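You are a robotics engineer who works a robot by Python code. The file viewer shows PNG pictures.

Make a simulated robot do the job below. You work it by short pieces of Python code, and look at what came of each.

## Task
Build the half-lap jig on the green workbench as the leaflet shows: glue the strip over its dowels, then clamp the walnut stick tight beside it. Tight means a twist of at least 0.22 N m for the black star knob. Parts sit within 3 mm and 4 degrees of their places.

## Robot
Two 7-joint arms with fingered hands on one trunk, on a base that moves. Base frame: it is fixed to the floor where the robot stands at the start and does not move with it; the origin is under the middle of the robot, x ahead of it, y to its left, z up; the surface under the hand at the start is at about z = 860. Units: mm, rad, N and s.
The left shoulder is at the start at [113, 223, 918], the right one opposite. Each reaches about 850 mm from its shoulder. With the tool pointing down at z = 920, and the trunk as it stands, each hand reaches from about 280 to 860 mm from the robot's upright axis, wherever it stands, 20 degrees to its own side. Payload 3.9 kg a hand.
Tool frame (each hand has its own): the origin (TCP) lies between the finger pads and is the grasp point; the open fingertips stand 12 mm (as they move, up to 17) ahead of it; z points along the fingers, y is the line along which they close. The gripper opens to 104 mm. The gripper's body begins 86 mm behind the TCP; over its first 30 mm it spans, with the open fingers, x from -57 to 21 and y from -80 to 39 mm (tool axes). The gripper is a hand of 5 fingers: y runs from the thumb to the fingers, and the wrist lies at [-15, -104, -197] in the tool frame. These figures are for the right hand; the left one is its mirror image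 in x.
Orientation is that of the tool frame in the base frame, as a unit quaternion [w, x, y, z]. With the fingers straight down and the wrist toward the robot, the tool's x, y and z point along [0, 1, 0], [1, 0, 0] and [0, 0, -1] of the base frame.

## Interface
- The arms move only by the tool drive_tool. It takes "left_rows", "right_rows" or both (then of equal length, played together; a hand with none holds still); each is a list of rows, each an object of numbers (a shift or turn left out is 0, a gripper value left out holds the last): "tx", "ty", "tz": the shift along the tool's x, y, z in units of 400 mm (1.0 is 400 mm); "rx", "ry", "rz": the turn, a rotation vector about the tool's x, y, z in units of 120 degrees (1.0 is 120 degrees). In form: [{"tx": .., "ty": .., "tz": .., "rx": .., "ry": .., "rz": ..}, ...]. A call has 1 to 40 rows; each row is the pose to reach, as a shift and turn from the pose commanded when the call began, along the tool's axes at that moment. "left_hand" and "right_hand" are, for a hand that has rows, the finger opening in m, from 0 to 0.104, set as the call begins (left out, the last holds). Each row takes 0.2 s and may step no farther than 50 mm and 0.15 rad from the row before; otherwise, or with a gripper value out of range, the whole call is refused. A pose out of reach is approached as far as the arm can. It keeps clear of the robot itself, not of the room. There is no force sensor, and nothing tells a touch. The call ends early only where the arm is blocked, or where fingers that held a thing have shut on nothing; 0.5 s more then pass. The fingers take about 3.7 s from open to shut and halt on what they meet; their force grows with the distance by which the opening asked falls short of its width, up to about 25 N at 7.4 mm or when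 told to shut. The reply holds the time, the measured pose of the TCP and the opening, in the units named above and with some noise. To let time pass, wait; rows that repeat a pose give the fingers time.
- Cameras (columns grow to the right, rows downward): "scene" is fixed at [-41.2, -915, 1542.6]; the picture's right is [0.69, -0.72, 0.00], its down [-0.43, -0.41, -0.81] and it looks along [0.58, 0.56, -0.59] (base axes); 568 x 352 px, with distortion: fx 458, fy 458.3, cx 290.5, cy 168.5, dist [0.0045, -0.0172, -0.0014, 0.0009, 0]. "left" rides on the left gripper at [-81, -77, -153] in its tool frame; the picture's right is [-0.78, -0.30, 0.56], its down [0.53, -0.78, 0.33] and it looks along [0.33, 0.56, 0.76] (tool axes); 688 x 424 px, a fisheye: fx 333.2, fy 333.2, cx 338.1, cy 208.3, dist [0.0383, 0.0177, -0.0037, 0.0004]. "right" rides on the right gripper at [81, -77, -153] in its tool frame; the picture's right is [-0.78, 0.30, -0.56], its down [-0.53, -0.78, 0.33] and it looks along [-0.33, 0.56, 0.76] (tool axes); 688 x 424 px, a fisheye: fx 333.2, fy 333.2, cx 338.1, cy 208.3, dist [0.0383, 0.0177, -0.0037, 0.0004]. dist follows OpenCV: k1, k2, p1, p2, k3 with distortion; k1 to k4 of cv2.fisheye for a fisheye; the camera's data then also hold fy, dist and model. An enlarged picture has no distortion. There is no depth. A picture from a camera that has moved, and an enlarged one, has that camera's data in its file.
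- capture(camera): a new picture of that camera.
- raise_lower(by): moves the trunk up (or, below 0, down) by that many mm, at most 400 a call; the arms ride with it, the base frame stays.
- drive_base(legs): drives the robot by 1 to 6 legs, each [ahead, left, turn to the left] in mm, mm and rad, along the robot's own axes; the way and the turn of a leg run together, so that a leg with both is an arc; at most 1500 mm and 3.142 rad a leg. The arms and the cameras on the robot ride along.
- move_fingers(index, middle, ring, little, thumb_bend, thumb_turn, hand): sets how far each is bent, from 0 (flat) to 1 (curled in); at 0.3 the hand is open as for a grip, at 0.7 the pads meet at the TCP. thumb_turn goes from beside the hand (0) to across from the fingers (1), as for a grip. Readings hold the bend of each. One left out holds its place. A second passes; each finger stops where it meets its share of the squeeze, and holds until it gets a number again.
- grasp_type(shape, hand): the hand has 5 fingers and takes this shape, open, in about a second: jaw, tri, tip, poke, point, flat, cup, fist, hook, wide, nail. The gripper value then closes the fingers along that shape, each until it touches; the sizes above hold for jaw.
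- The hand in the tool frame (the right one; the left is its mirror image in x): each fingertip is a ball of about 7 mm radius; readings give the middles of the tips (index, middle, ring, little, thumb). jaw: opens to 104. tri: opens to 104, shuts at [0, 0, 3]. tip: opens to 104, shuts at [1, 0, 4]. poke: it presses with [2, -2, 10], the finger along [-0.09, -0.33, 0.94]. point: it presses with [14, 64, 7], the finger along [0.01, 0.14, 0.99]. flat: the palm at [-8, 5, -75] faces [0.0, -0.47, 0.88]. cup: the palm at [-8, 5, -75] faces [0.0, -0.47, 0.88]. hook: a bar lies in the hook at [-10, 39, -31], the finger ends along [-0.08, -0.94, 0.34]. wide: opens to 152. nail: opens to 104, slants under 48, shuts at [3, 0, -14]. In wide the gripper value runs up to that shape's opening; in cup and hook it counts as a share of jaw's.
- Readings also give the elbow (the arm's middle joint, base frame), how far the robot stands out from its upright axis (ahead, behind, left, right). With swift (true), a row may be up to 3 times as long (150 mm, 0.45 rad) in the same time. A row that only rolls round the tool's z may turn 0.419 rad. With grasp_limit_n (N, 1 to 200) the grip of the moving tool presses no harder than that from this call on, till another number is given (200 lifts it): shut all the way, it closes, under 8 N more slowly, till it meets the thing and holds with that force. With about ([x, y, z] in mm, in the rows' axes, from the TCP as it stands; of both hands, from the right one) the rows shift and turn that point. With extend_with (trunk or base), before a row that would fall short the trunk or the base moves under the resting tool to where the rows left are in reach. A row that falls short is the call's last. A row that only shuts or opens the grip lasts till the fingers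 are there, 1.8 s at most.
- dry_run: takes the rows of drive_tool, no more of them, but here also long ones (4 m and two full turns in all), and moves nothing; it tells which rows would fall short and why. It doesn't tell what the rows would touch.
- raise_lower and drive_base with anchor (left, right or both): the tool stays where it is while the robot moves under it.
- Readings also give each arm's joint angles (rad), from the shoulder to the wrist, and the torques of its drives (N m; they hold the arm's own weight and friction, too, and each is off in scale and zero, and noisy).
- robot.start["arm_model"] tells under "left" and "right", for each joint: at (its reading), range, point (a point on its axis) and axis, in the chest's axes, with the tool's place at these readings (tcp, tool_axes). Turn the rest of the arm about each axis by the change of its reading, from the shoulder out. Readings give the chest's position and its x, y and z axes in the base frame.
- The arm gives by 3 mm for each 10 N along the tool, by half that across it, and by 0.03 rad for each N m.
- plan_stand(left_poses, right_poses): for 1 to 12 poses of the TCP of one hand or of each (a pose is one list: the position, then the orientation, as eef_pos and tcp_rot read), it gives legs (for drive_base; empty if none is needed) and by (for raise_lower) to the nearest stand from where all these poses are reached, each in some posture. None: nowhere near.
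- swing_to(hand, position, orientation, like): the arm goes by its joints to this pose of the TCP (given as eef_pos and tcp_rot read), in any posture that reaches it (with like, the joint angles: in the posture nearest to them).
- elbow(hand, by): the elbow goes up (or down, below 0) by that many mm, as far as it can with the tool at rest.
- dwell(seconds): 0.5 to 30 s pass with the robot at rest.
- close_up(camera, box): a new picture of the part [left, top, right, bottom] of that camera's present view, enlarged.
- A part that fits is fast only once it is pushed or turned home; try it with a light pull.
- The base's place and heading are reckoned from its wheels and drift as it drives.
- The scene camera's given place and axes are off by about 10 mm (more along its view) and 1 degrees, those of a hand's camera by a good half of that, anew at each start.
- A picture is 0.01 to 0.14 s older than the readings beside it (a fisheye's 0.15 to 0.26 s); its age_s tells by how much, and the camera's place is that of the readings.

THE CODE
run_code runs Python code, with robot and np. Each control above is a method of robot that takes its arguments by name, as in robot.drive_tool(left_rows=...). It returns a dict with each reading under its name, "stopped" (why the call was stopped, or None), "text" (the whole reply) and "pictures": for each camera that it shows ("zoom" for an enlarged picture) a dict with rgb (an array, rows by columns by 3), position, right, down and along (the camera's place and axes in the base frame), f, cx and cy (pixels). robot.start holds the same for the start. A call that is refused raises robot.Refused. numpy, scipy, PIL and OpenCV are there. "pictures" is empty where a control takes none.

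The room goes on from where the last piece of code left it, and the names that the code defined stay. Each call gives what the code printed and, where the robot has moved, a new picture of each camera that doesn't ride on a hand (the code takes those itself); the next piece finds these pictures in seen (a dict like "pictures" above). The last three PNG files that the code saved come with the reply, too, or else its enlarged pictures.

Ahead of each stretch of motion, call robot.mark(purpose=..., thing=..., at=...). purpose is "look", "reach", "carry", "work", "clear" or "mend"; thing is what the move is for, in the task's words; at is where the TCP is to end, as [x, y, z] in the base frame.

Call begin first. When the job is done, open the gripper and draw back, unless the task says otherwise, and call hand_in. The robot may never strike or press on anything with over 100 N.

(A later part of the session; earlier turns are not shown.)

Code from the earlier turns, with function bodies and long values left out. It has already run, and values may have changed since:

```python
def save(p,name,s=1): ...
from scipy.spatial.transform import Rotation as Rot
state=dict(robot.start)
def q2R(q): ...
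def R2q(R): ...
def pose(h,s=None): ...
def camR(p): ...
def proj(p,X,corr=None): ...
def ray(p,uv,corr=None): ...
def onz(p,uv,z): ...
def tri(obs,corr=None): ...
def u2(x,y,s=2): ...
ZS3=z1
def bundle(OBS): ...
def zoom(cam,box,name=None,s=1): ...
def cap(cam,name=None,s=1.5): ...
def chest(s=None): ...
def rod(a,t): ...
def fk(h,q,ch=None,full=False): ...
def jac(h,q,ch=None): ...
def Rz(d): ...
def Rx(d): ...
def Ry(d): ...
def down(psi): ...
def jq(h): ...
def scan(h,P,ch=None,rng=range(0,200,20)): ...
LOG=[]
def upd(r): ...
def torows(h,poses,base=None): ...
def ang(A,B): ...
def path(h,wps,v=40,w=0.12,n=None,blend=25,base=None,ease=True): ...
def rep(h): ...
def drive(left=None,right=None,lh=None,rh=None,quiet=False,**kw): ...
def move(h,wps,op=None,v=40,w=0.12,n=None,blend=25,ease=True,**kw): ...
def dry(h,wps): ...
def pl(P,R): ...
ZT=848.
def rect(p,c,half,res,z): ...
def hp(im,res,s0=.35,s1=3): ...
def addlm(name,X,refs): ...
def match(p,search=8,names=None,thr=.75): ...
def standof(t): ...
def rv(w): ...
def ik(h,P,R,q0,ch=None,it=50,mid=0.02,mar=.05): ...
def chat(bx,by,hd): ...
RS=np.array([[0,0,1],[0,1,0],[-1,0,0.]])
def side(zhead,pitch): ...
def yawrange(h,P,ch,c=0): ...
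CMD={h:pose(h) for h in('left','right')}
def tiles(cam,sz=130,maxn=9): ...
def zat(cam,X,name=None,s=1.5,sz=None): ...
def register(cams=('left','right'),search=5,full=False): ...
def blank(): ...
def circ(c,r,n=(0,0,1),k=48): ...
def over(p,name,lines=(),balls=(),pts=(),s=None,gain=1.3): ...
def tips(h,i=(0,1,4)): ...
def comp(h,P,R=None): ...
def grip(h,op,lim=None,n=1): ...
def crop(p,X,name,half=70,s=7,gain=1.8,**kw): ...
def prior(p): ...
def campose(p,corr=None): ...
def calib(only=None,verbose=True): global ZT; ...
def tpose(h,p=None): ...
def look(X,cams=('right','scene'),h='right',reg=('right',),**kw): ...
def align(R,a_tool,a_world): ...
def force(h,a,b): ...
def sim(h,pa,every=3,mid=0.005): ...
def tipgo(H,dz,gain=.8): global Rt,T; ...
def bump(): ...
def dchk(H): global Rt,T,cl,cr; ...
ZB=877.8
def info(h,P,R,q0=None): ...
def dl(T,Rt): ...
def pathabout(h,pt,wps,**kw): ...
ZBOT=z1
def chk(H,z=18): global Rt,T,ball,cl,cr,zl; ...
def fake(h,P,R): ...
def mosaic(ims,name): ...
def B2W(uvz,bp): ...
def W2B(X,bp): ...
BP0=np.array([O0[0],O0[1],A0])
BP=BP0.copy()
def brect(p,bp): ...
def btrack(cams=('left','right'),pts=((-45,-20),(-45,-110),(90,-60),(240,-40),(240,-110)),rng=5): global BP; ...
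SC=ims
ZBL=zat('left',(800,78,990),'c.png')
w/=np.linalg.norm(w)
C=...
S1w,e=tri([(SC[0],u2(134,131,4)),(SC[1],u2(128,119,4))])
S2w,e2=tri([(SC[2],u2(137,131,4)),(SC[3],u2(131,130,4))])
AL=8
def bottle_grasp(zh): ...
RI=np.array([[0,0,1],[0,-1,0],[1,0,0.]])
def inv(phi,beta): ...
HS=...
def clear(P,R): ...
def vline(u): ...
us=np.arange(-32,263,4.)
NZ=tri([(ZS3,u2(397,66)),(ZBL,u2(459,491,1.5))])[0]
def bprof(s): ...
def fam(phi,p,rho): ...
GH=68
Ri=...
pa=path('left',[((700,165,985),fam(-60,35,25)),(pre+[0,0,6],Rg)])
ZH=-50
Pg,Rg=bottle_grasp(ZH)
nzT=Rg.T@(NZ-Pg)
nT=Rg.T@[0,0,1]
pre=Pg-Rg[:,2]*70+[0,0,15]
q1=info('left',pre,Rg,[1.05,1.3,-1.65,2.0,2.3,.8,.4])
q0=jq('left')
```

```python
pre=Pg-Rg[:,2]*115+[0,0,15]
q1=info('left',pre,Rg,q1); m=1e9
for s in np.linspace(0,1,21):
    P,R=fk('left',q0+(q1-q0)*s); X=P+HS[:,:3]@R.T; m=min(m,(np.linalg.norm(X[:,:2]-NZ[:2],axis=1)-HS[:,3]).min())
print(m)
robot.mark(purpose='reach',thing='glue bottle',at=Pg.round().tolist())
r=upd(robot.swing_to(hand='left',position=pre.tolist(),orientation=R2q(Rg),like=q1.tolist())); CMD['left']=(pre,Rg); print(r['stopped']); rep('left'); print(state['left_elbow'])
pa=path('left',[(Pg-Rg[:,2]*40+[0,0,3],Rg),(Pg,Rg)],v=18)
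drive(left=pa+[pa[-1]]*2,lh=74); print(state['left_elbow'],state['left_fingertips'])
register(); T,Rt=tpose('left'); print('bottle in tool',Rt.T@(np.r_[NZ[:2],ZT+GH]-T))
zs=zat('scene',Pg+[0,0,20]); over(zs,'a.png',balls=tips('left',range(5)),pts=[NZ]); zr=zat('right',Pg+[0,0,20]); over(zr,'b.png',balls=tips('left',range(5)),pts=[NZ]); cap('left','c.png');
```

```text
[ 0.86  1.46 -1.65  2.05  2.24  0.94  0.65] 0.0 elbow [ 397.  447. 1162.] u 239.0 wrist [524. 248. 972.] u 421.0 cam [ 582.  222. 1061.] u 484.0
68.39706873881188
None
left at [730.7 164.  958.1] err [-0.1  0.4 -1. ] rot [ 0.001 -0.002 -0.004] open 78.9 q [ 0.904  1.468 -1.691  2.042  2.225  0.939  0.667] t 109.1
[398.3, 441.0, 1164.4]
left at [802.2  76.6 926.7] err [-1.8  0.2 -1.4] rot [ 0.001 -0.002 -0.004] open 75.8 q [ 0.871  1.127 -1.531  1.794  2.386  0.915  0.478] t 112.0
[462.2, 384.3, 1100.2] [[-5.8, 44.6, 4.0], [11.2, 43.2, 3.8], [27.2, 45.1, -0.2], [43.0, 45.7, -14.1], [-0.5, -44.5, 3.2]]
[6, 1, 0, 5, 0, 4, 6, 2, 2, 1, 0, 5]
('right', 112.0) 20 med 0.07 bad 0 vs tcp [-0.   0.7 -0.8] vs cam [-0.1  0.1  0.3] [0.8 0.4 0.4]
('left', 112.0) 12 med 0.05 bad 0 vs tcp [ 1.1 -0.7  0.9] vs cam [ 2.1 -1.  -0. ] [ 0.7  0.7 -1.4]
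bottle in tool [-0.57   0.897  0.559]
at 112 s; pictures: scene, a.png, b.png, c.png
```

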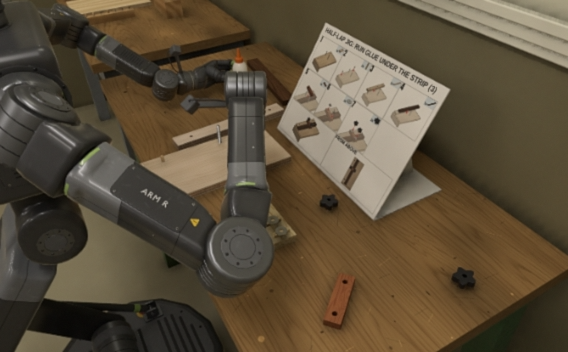

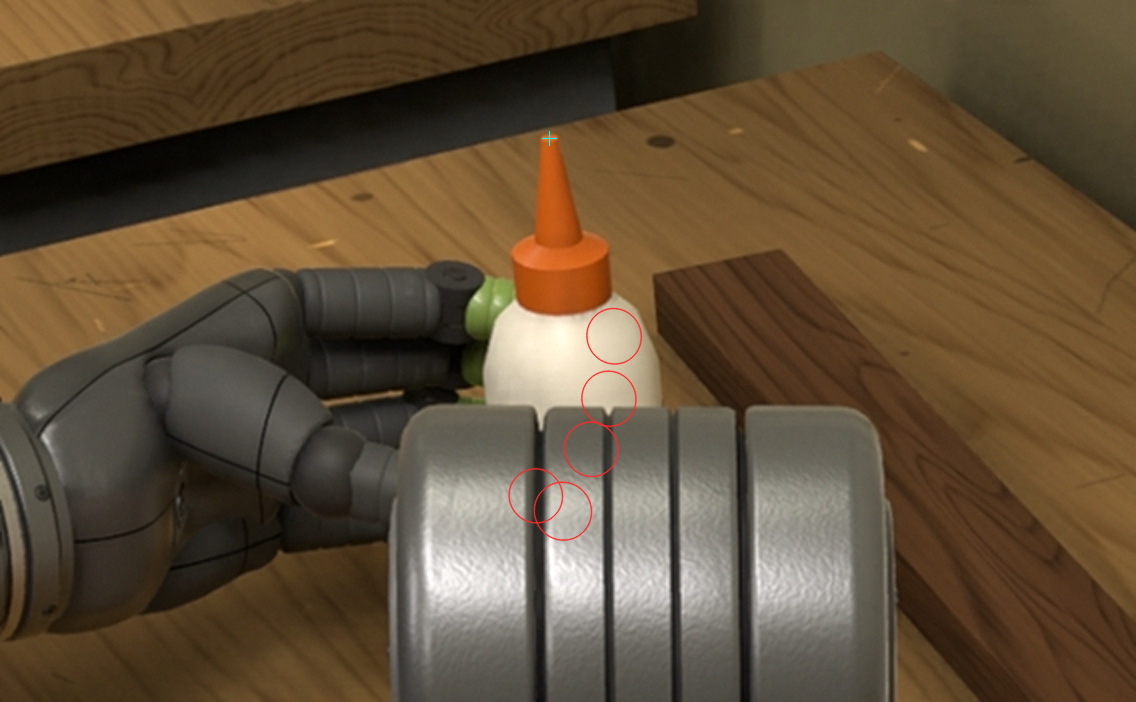

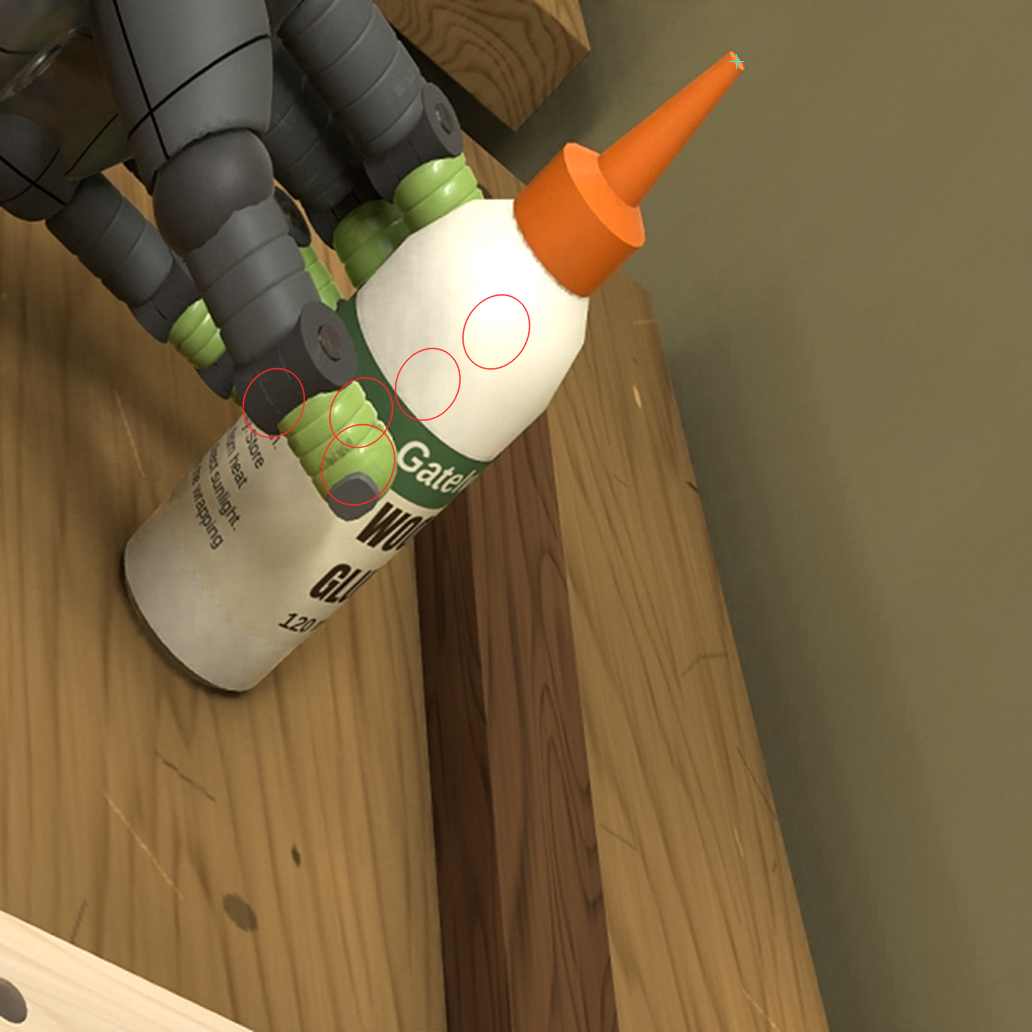

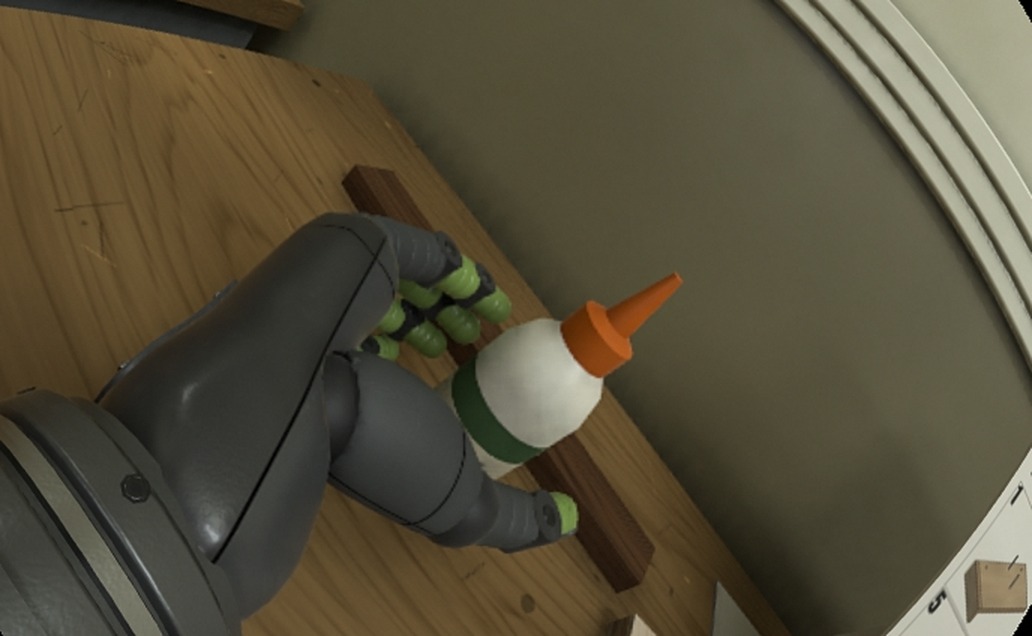

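```python
drive(left=[(Pg+Rg@[0,.7,2],Rg)],lh=62,quiet=True)
grip('left',0,7)
BOT_CMD=CMD['left']
def bl(T,Rt): return [circ(T+Rt@(nzT-nT*s),bprof(s),Rt@nT) for s in(0,28,59,145)]
register(); T,Rt=tpose('left'); nzT=Rt.T@(NZ-T); nT=Rt.T@[0,0,1]; BOT_T=(T,Rt); print(nzT)
zl=zat('left',Pg+[0,0,35],sz=190); over(zl,'a.png',lines=bl(T,Rt),gain=1); zr=zat('right',Pg+[0,0,10]); over(zr,'b.png',lines=bl(T,Rt),gain=1);
```

```text
left at [804.   75.8 928.1] err [-1.8  0.5  0.3] rot [ 0.002 -0.003 -0.003] open 36.3 q [ 0.873  1.124 -1.527  1.789  2.388  0.909  0.478] t 114.6
[[-5.7, 23.1, 4.2], [11.3, 24.2, 4.6], [27.1, 23.5, -0.5], [42.8, 20.5, -12.3], [-1.3, -29.6, 3.3]]
[6, 1, 0, 0, 4, 6, 2, 2, 1, 0, 5]
('right', 114.6) 20 med 0.08 bad 0 vs tcp [-0.1  0.7 -0.8] vs cam [-0.2  0.1  0.4] [1.  0.3 0.5]
('left', 114.6) 7 med 0.04 bad 0 vs tcp [0.5 0.2 0. ] vs cam [-0.3 -0.2 -0.9] [-0.1  1.4 -1.2]
[-75.938   0.02  -10.868]
at 115 s; pictures: scene, a.png, b.png
```

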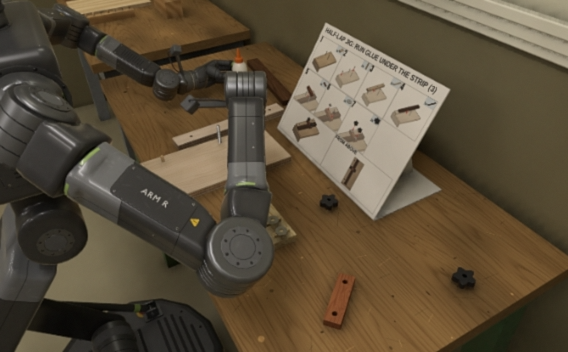

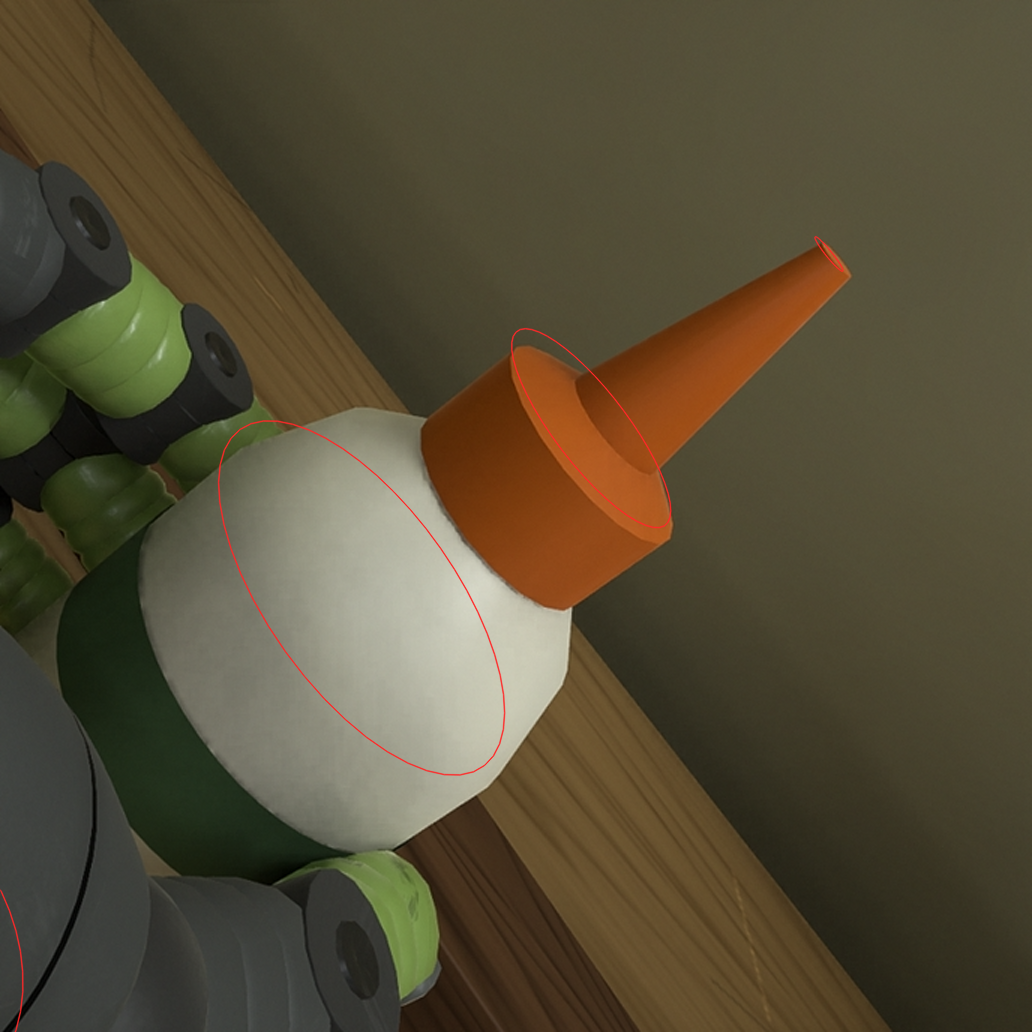

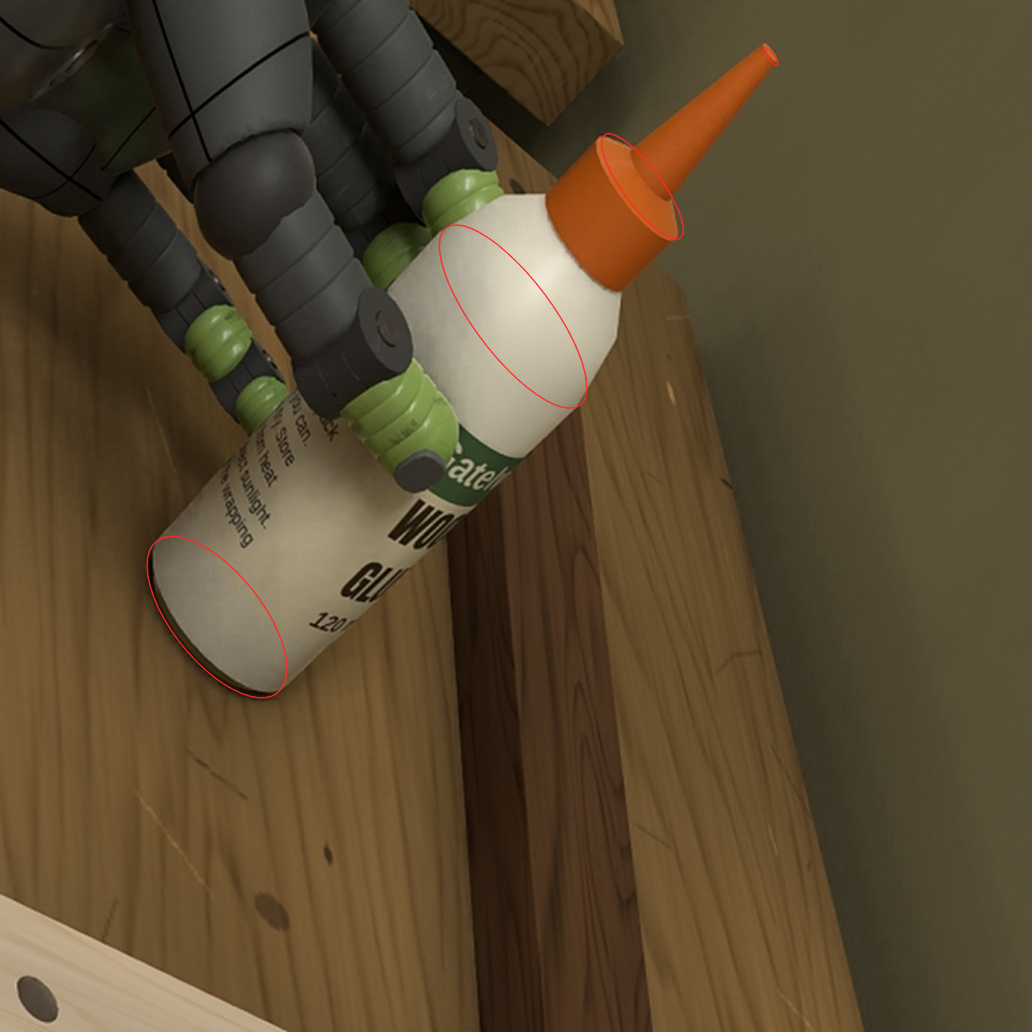

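```python
Ri=inv(-68,31)
robot.mark(purpose='carry',thing='glue bottle',at=(B2W([260,-5,5],BP)-Ri@nzT).round().tolist())
ref=LOG[-1]; c=CMD['left'][0].copy()
drive(left=[(c+[0,0,z],Rg) for z in(0,2,6,12,18,20,20)]); print(state['left_fingertips'],force('left',ref,LOG[-1])[0])
register(); T,Rt=tpose('left')
zl=zat('left',T+[0,0,35],sz=190); over(zl,'a.png',lines=bl(T,Rt),gain=1); zr=zat('right',T+[0,0,5]); over(zr,'b.png',lines=bl(T,Rt),gain=1);
```

```text
left at [808.1  76.6 947.1] err [ 2.3  1.3 -0.7] rot [ 0.001 -0.002 -0.004] open 36.3 q [ 0.899  1.152 -1.511  1.831  2.44   0.897  0.429] t 116.1
[[-5.7, 23.1, 4.0], [11.3, 24.2, 4.6], [27.5, 23.2, 0.3], [42.8, 20.5, -12.3], [0.1, -30.4, 3.3]] [-0.8  0.7  2.1]
[6, 0, 0, 3, 1, 4, 6, 2, 2, 1, 0, 5]
('right', 116.1) 20 med 0.07 bad 0 vs tcp [-0.1  0.6 -0.8] vs cam [-0.1  0.2  0.3] [0.9 0.4 0.4]
('left', 116.1) 10 med 0.07 bad 0 vs tcp [-1.6 -0.3 -1.4] vs cam [-0.8 -1.4 -3. ] [-1.3  1.  -0.9]
at 116 s; pictures: scene, a.png, b.png
```

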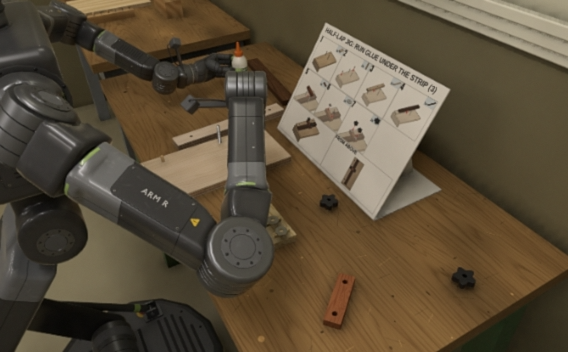

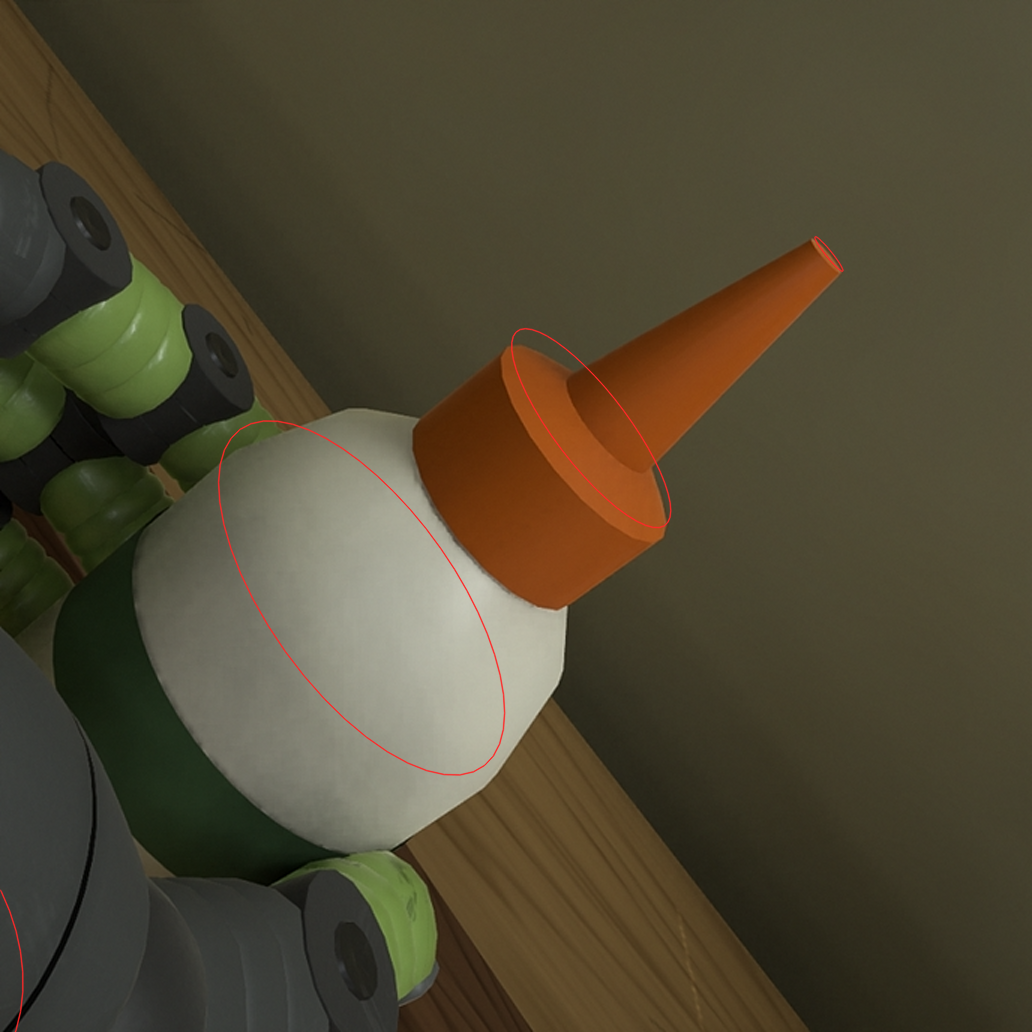

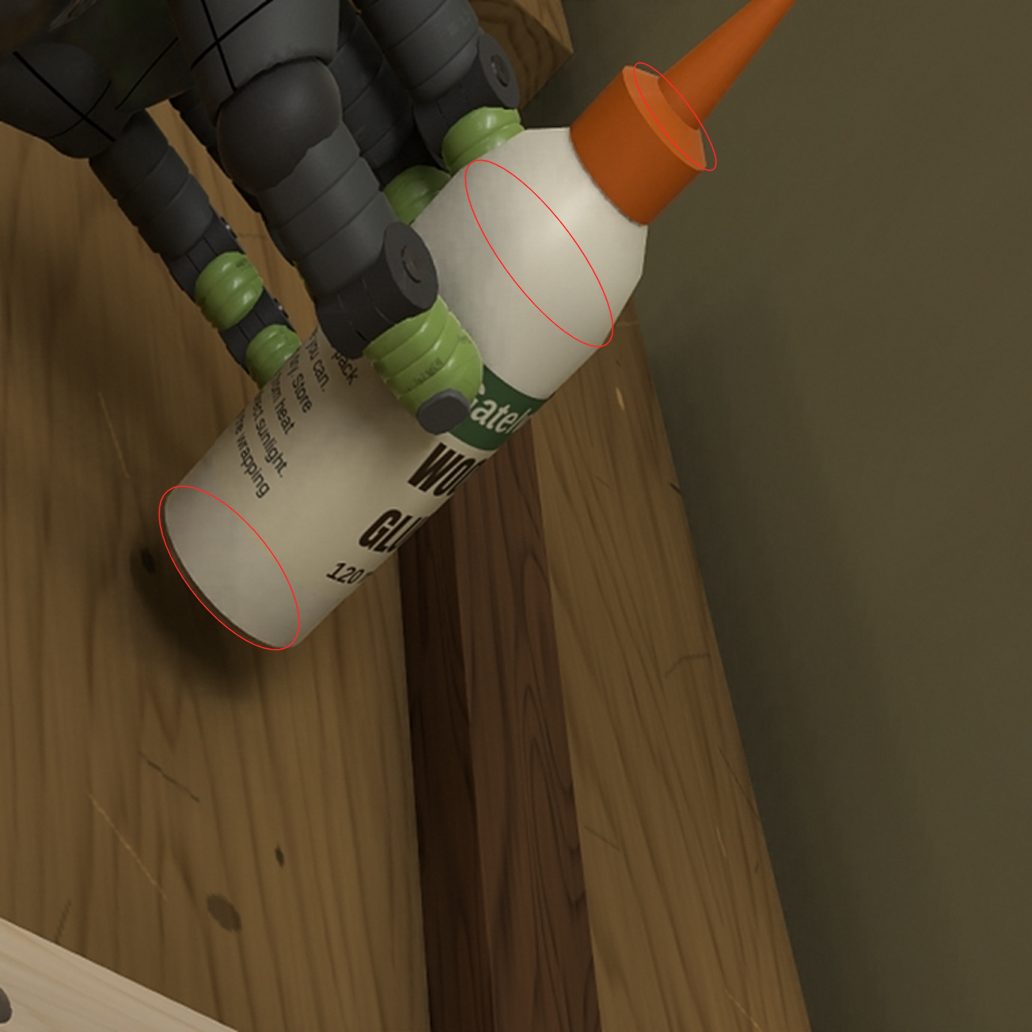

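```python
def leaf(P,R,extra=None):
    X=np.r_[P+HS[:,:3]@R.T,[P+R@(nzT-nT*s) for s in(20,60,100,135)]]; r=np.r_[HS[:,3],[10,22,22,26]]
    a=np.array([725,-150.5,862]); e1=np.array([603-725,-547.8+150.5,0]); e2=np.array([867.6-725,-194.2+150.5,262]); L1,L2=np.linalg.norm(e1),np.linalg.norm(e2); e1/=L1;e2/=L2
    d=X-a; q=np.clip(d@e1,0,L1)[:,None]*e1+np.clip(d@e2,0,L2)[:,None]*e2; return (np.linalg.norm(d-q,axis=1)-r).min()
W=[((770,20,1060),fam(-54,15,20)),(B2W([256,-6,125],BP),fam(-62,32,75)),(B2W([256,-8,70],BP),fam(-66,35,120)),(B2W([256,-9,28],BP),Ri)]
pa=pathabout('left',nzT,W,v=30,w=.125); print(len(pa)); dry('left',pa+[(B2W([u,vline(u),5],BP)-Ri@nzT,Ri) for u in(260,100,-30)]); sim('left',pa,every=5,mid=0)
print(np.min([clear(*p) for p in pa],0).round(1),min(leaf(*p) for p in pa))
```

```text
34
left hand would fall short: row 31, 32, 33, 34, 35, 36, 37 (row 31: the arm would meet the robot's body; short by 2.0 mm and 2.094 rad; another posture of the arm reaches the last pose; with extend_with the robot looks for a place from which the rows are in reach)
left fingertips at the last pose, as now bent (base frame): [[386.0, -98.0, 941.0], [387.0, -105.0, 957.0], [389.0, -107.0, 974.0], [390.0, -101.0, 993.0], [435.0, -79.0, 947.0]]
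0 [805.  75. 949.] [ 0.9   1.15 -1.51  1.84  2.45  0.91  0.41] 0.0 elbow [ 463.  389. 1104.] wrist [599. 159. 961.]
5 [789.  47. 980.] [ 0.97  1.17 -1.55  1.91  2.36  0.89  0.16] 0.0 elbow [ 463.  393. 1116.] wrist [592. 153. 984.]
10 [759. -27. 979.] [ 1.03  1.1  -1.62  1.86  1.99  0.76 -0.09] 0.0 elbow [ 482.  375. 1111.] wrist [601. 131. 975.]
15 [ 731. -109.  980.] [ 1.17  0.98 -1.69  1.8   1.68  0.51 -0.29] 0.0 elbow [ 513.  342. 1117.] wrist [626.  88. 996.]
20 [ 737. -138.  974.] [ 1.46  0.83 -1.98  1.52  0.84  0.61  0.21] 0.0 elbow [ 551.  297. 1161.] wrist [ 700.   79. 1013.]
25 [ 715. -164.  980.] [ 1.58  0.72 -2.09  1.45  0.5   0.74  0.06] 0.0 elbow [ 568.  265. 1189.] wrist [ 722.   51. 1040.]
30 [ 683. -179.  974.] [ 1.66  0.67 -2.14  1.5   0.26  0.73 -0.15] 0.0 elbow [ 573.  250. 1209.] wrist [ 712.   26. 1060.]
33 [ 677. -181.  971.] [ 1.67  0.67 -2.15  1.51  0.22  0.72 -0.19] 0.0 elbow [ 574.  248. 1212.] wrist [ 708.   21. 1062.]
[ 20.1  70.9 100.5  74.9 108.8 167.  250.6  79.3  17.3] -3.1330186768369366
at 116 s; pictures: scene
```

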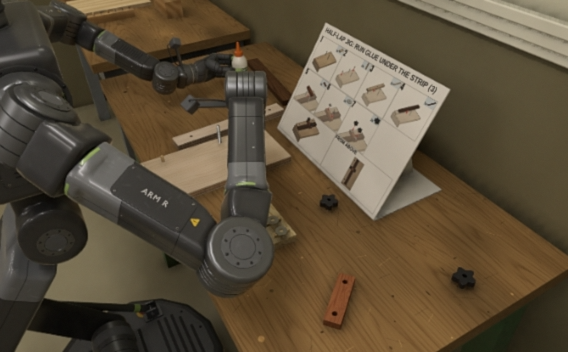

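```python
def drys(h,seq):
    t=robot.dry_run(**{h+'_rows':torows(h,seq)})['text'].split('\n')[0]; return t[:175]
def rclear(P,R):
    X=np.r_[P+HS[:,:3]@R.T,[P+R@(nzT-nT*s) for s in(20,60,100,135)]]; r=np.r_[HS[:,3],[10,22,22,26]]
    T,Rr=pose('right'); Y=T+(HS[:,:3]*[-1,1,1])@Rr.T; return (np.linalg.norm(X[:,None]-Y,axis=2)-r[:,None]-HS[:,3]).min()
for u0,phi in[(195,-68),(195,-78),(80,-68),(80,-78),(30,-68),(30,-78)]:
    Ri=inv(phi,30)
    W=[(B2W([u0+100,60,175],BP),fam(-56,15,20)),(B2W([u0,-4,125],BP),fam(phi+4,32,75)),(B2W([u0,-4,80],BP),fam(phi,35,120)),(B2W([u0,-4,30],BP),Ri)]
    pa=pathabout('left',nzT,W,v=30,w=.125)
    print(u0,phi,len(pa),np.min([clear(*p) for p in pa],0).round(),round(min(leaf(*p) for p in pa)),round(min(rclear(*p) for p in pa)),drys('left',pa[:36]+[(B2W([u,vline(u),5],BP)-Ri@nzT,Ri) for u in(260,100,-30)]))
```

```text
195 -68 38 [ 19.  48.  39.  43.  58. 125. 190.  68.  41.] 48 65 left hand would fall short: row 35, 36, 37, 38, 39 (row 35: the arm would meet the robot's body; short by 2.0 mm and 2.025 rad; another posture of the arm reaches the last pos
195 -78 39 [ 19.  44.  39.  41.  53. 127. 190.  64.  41.] 37 55 left hand would fall short: row 35, 36, 37, 38, 39 (row 35: the arm would meet the robot's body; short by 2.0 mm and 2.042 rad; another posture of the arm reaches the last pos
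80 -68 40 [ 19.  33.  28.  60.  47.  88.  75. 101.  92.] 143 40 left hand would fall short: row 37, 38, 39 (row 37: the arm would meet the robot's body; short by 56.0 mm and 1.972 rad; another posture of the arm reaches the last pose; with
80 -78 41 [19. 27. 27. 56. 48. 84. 75. 95. 80.] 135 38 left hand would fall short: row 37, 38, 39 (row 37: the arm would meet the robot's body; short by 56.0 mm and 1.99 rad; another posture of the arm reaches the last pose; with 
30 -68 41 [ 19.  51.  47.  86.  79.  78.  28. 130. 114.] 166 65 left hand would fall short: row 37, 38, 39 (row 37: the arm would meet the robot's body; short by 71.0 mm and 1.955 rad; another posture of the arm reaches the last pose; with
30 -78 42 [ 19.  43.  41.  80.  72.  77.  28. 130. 104.] 166 59 left hand would fall short: row 37, 38, 39 (row 37: the arm would meet the robot's body; short by 71.0 mm and 1.99 rad; another posture of the arm reaches the last pose; with
at 116 s; pictures: scene
```

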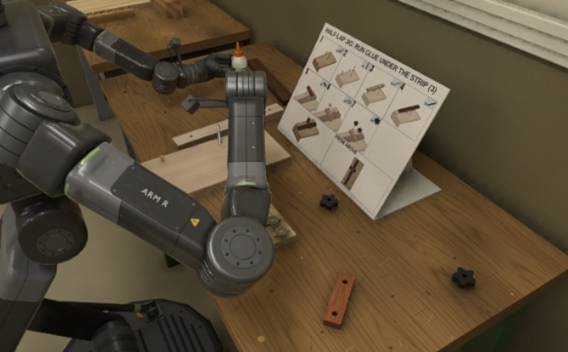

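```python
def torows(h,poses,base=None):
    P0,R0=base or CMD[h]; rows=[]; wp=np.zeros(3)
    for P,R in poses:
        t=R0.T@(np.array(P,float)-P0)/400; w=Rot.from_matrix(R0.T@R).as_rotvec(); n=np.linalg.norm(w)
        if n>1e-6:
            w2=w*(n-2*np.pi)/n
            if np.linalg.norm(w2-wp)<np.linalg.norm(w-wp): w=w2
        wp=w; rows.append(dict(zip(['tx','ty','tz','rx','ry','rz'],[float(v) for v in np.r_[t,w/np.radians(120)]])))
    return rows
Ri=inv(-70,30)
W=[(B2W([290,70,175],BP),fam(-56,15,20)),(B2W([200,-4,125],BP),fam(-66,32,75)),(B2W([212,-4,80],BP),fam(-70,35,120)),(B2W([258,-9,30],BP),Ri)]
pa=pathabout('left',nzT,W,v=34,w=.135)
print(len(pa),np.min([clear(*p) for p in pa],0).round(),round(min(leaf(*p) for p in pa)),round(min(rclear(*p) for p in pa)),drys('left',pa+[(B2W([u,vline(u),5],BP)-Ri@nzT,Ri) for u in(260,100,-30)]))
ln=[(B2W([u,vline(u),5],BP)-Ri@nzT,Ri) for u in us[::-1]]; print(np.min([clear(*p) for p in ln],0).round(),round(min(leaf(*p) for p in ln)),round(min(rclear(*p) for p in ln)))
sim('left',pa+ln,every=14,mid=0)
print([int(np.degrees(np.arccos((R@nT)[2]))) for P,R in pa])
```

```text
35 [ 19.  73.  65.  77.  91. 130. 217.  67.  20.] 30 88 every row is in reach
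[31. 13.  5.  7.  8. 49.  5. 47.  5.] 40 23
0 [805.  74. 948.] [ 0.9   1.14 -1.51  1.84  2.45  0.91  0.41] 0.0 elbow [ 463.  389. 1103.] wrist [598. 158. 961.]
14 [695. -77. 977.] [ 1.1   1.07 -1.74  1.97  1.9   0.74 -0.27] 0.0 elbow [ 491.  367. 1114.] wrist [567. 107. 979.]
28 [ 688. -168.  984.] [ 1.63  0.72 -2.11  1.49  0.35  0.78 -0.03] 0.0 elbow [ 569.  263. 1200.] wrist [ 716.   42. 1054.]
42 [ 652. -175.  949.] [ 1.61  0.7  -2.13  1.56  0.19  0.71 -0.25] 0.0 elbow [ 570.  258. 1194.] wrist [ 689.   28. 1037.]
56 [ 599. -155.  949.] [ 1.62  0.81 -2.15  1.8   0.17  0.57 -0.3 ] 0.0 elbow [ 556.  293. 1195.] wrist [ 637.   48. 1037.]
70 [ 545. -141.  949.] [ 1.6   0.9  -2.16  2.01  0.16  0.44 -0.35] 0.0 elbow [ 542.  319. 1191.] wrist [ 582.   61. 1037.]
84 [ 494. -116.  949.] [ 1.58  1.02 -2.19  2.2   0.12  0.34 -0.41] 0.0 elbow [ 521.  350. 1187.] wrist [ 532.   87. 1037.]
98 [ 438. -107.  949.] [ 1.49  1.07 -2.18  2.37  0.1   0.19 -0.49] 0.0 elbow [ 507.  364. 1172.] wrist [ 476.   95. 1037.]
108 [403. -87. 949.] [ 1.44  1.16 -2.22  2.47  0.05  0.14 -0.55] 0.0 elbow [ 487.  385. 1167.] wrist [ 440.  115. 1037.]
[0, 0, 2, 4, 6, 9, 13, 17, 21, 27, 34, 40, 47, 53, 59, 66, 72, 78, 84, 90, 95, 101, 106, 112, 119, 125, 131, 136, 141, 144, 147, 148, 149, 149, 149]
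at 116 s; pictures: scene
```

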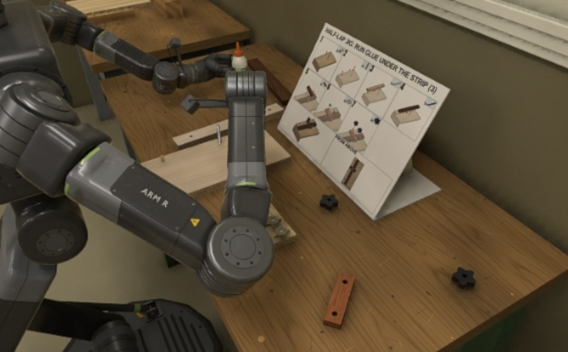

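```python
drive(left=pa); print(state['left_fingertips'],state['left_elbow'])
T,Rt=tpose('left'); nz=T+Rt@nzT
zl=zat('left',nz,sz=190); zr=zat('right',nz-[0,0,12])
register(); T,Rt=tpose('left'); print(W2B(T+Rt@nzT,BP))
over(zl,'a.png',lines=bl(T,Rt),gain=1); over(zr,'b.png',lines=bl(T,Rt),gain=1); cap('right','c.png');
```

```text
left at [ 676.9 -180.8  975.2] err [-0.4 -0.2  1.1] rot [ 0.    -0.    -0.001] open 34.9 q [ 1.669  0.668 -2.147  1.487  0.209  0.782 -0.201] t 123.5
[[-5.8, 23.7, 4.3], [11.3, 24.2, 4.6], [26.6, 23.6, 0.4], [42.8, 20.5, -12.3], [0.1, -30.4, 3.3]] [572.7, 246.4, 1213.5]
[2, 8, 0, 1, 0, 3, 6, 2, 2, 1, 0, 4]
('right', 123.5) 18 med 0.08 bad 0 vs tcp [-0.1  0.7 -0.6] vs cam [-1.   0.6  1.1] [-0.3  0.5 -0.3]
('left', 123.5) 11 med 0.07 bad 0 vs tcp [ 0.7  0.7 -0.7] vs cam [-0.7 -0.8  0.6] [-1.7 -0.  -1.3]
[258.158  -8.481  30.308]
at 124 s; pictures: scene, a.png, b.png, c.png
```

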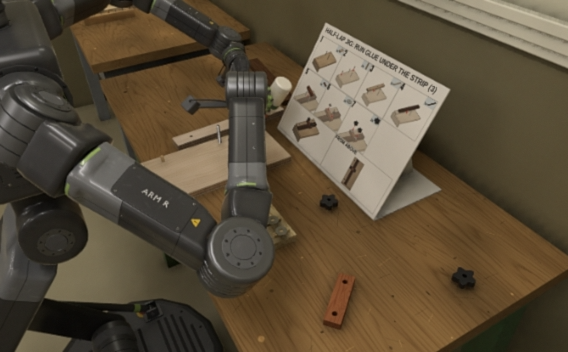

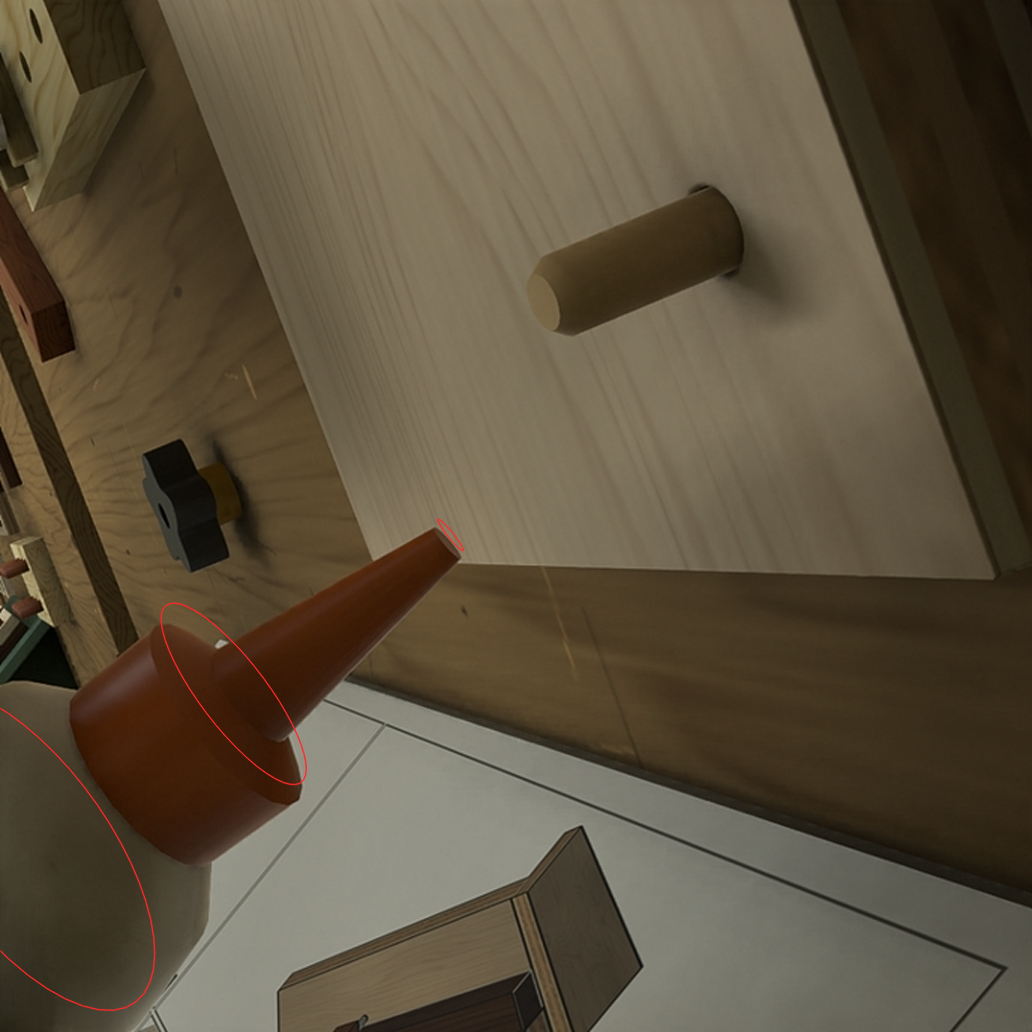

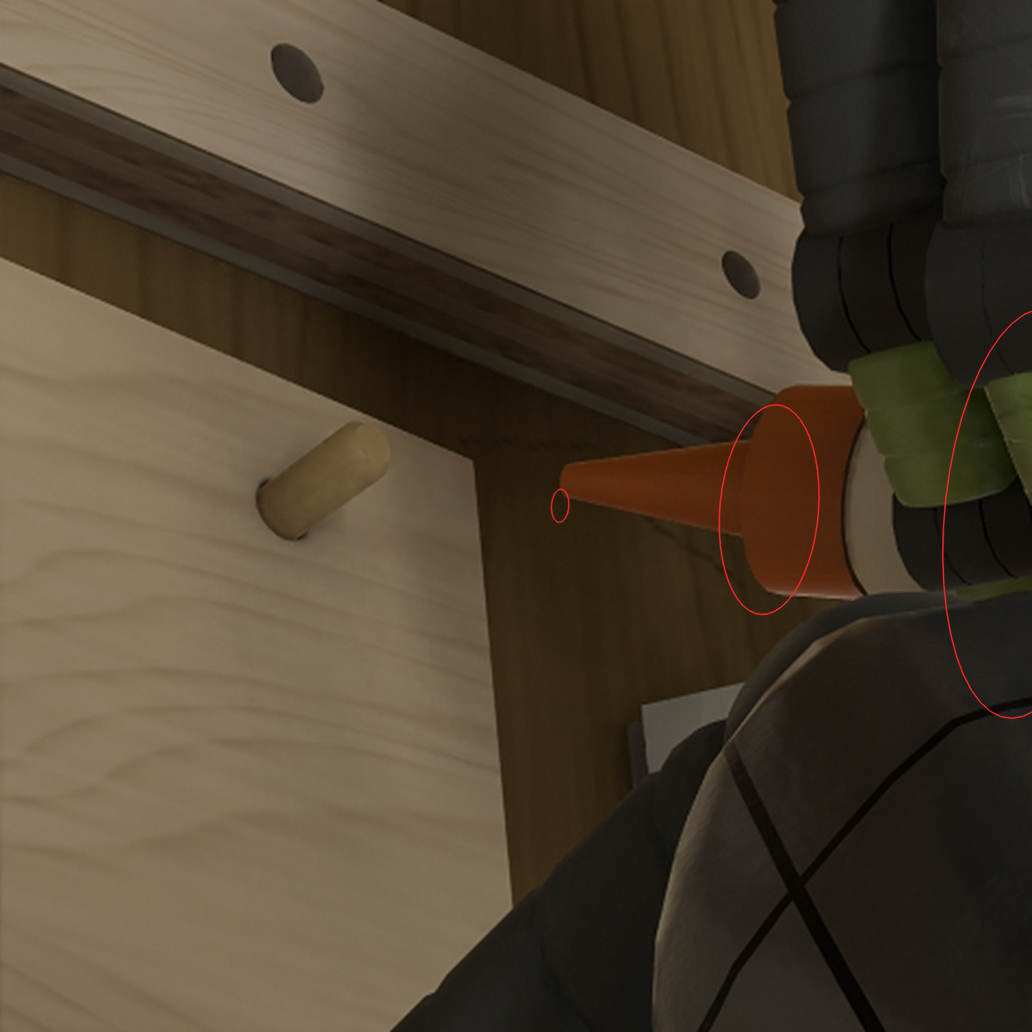

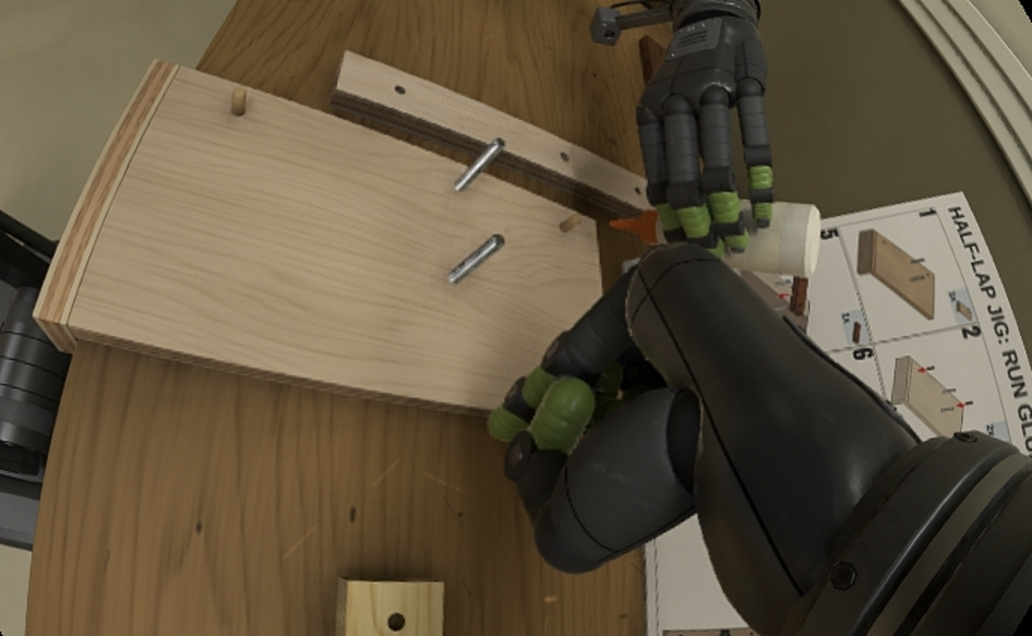

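```python
nz,e=tri([(zl,u2(448,543,1.5)),(zr,u2(565,481,1.5))]); print(e,nzT,Rt.T@(nz-T)); nzT=Rt.T@(nz-T)
offL=T-CMD['left'][0]
def gp(u,h=5,v=None): return (B2W([u,vline(u) if v is None else v,h],BP)-Ri@nzT-offL,Ri)
drive(left=path('left',[gp(262)],v=9),quiet=True)
robot.mark(purpose='work',thing='glue under the strip',at=gp(-28)[0].round().tolist())
drive(left=[gp(u) for u in np.r_[262,261,np.arange(258,205,-4.)]],lh=0,grasp_limit_n=14); print(state['left_fingertips'])
drive(left=[gp(204),gp(202)],lh=0,grasp_limit_n=7); print(state['left_fingertips'])
T,Rt=tpose('left'); nz=T+Rt@nzT
zl=zat('left',nz,sz=190); zr=zat('right',B2W([225,-5,0],BP))
over(zl,'a.png',lines=bl(T,Rt)[:1],gain=1); over(zr,'b.png',gain=1);
```

```text
[0.19, 0.19] [-75.938   0.02  -10.868] [-75.523  -1.901 -13.368]
left at [ 627.9 -161.6  946.6] err [-0.4 -0.  -0.9] rot [ 0.    -0.    -0.001] open 34.8 q [ 1.621  0.766 -2.157  1.679  0.199  0.66  -0.298] t 128.2
[[-7.1, 23.1, 3.4], [11.3, 24.2, 4.6], [26.6, 23.6, 0.4], [43.0, 18.1, -12.3], [-1.8, -29.2, 3.6]]
left at [ 624.9 -161.6  945.8] err [ 0.4 -1.2 -1.7] rot [ 0.001  0.001 -0.002] open 34.5 q [ 1.621  0.77  -2.155  1.695  0.197  0.651 -0.3  ] t 129.1
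[[-5.6, 23.2, 4.2], [11.3, 24.2, 4.6], [27.3, 24.0, -0.8], [43.0, 18.1, -12.3], [-0.1, -29.8, 2.8]]
at 129 s; pictures: scene, a.png, b.png
```

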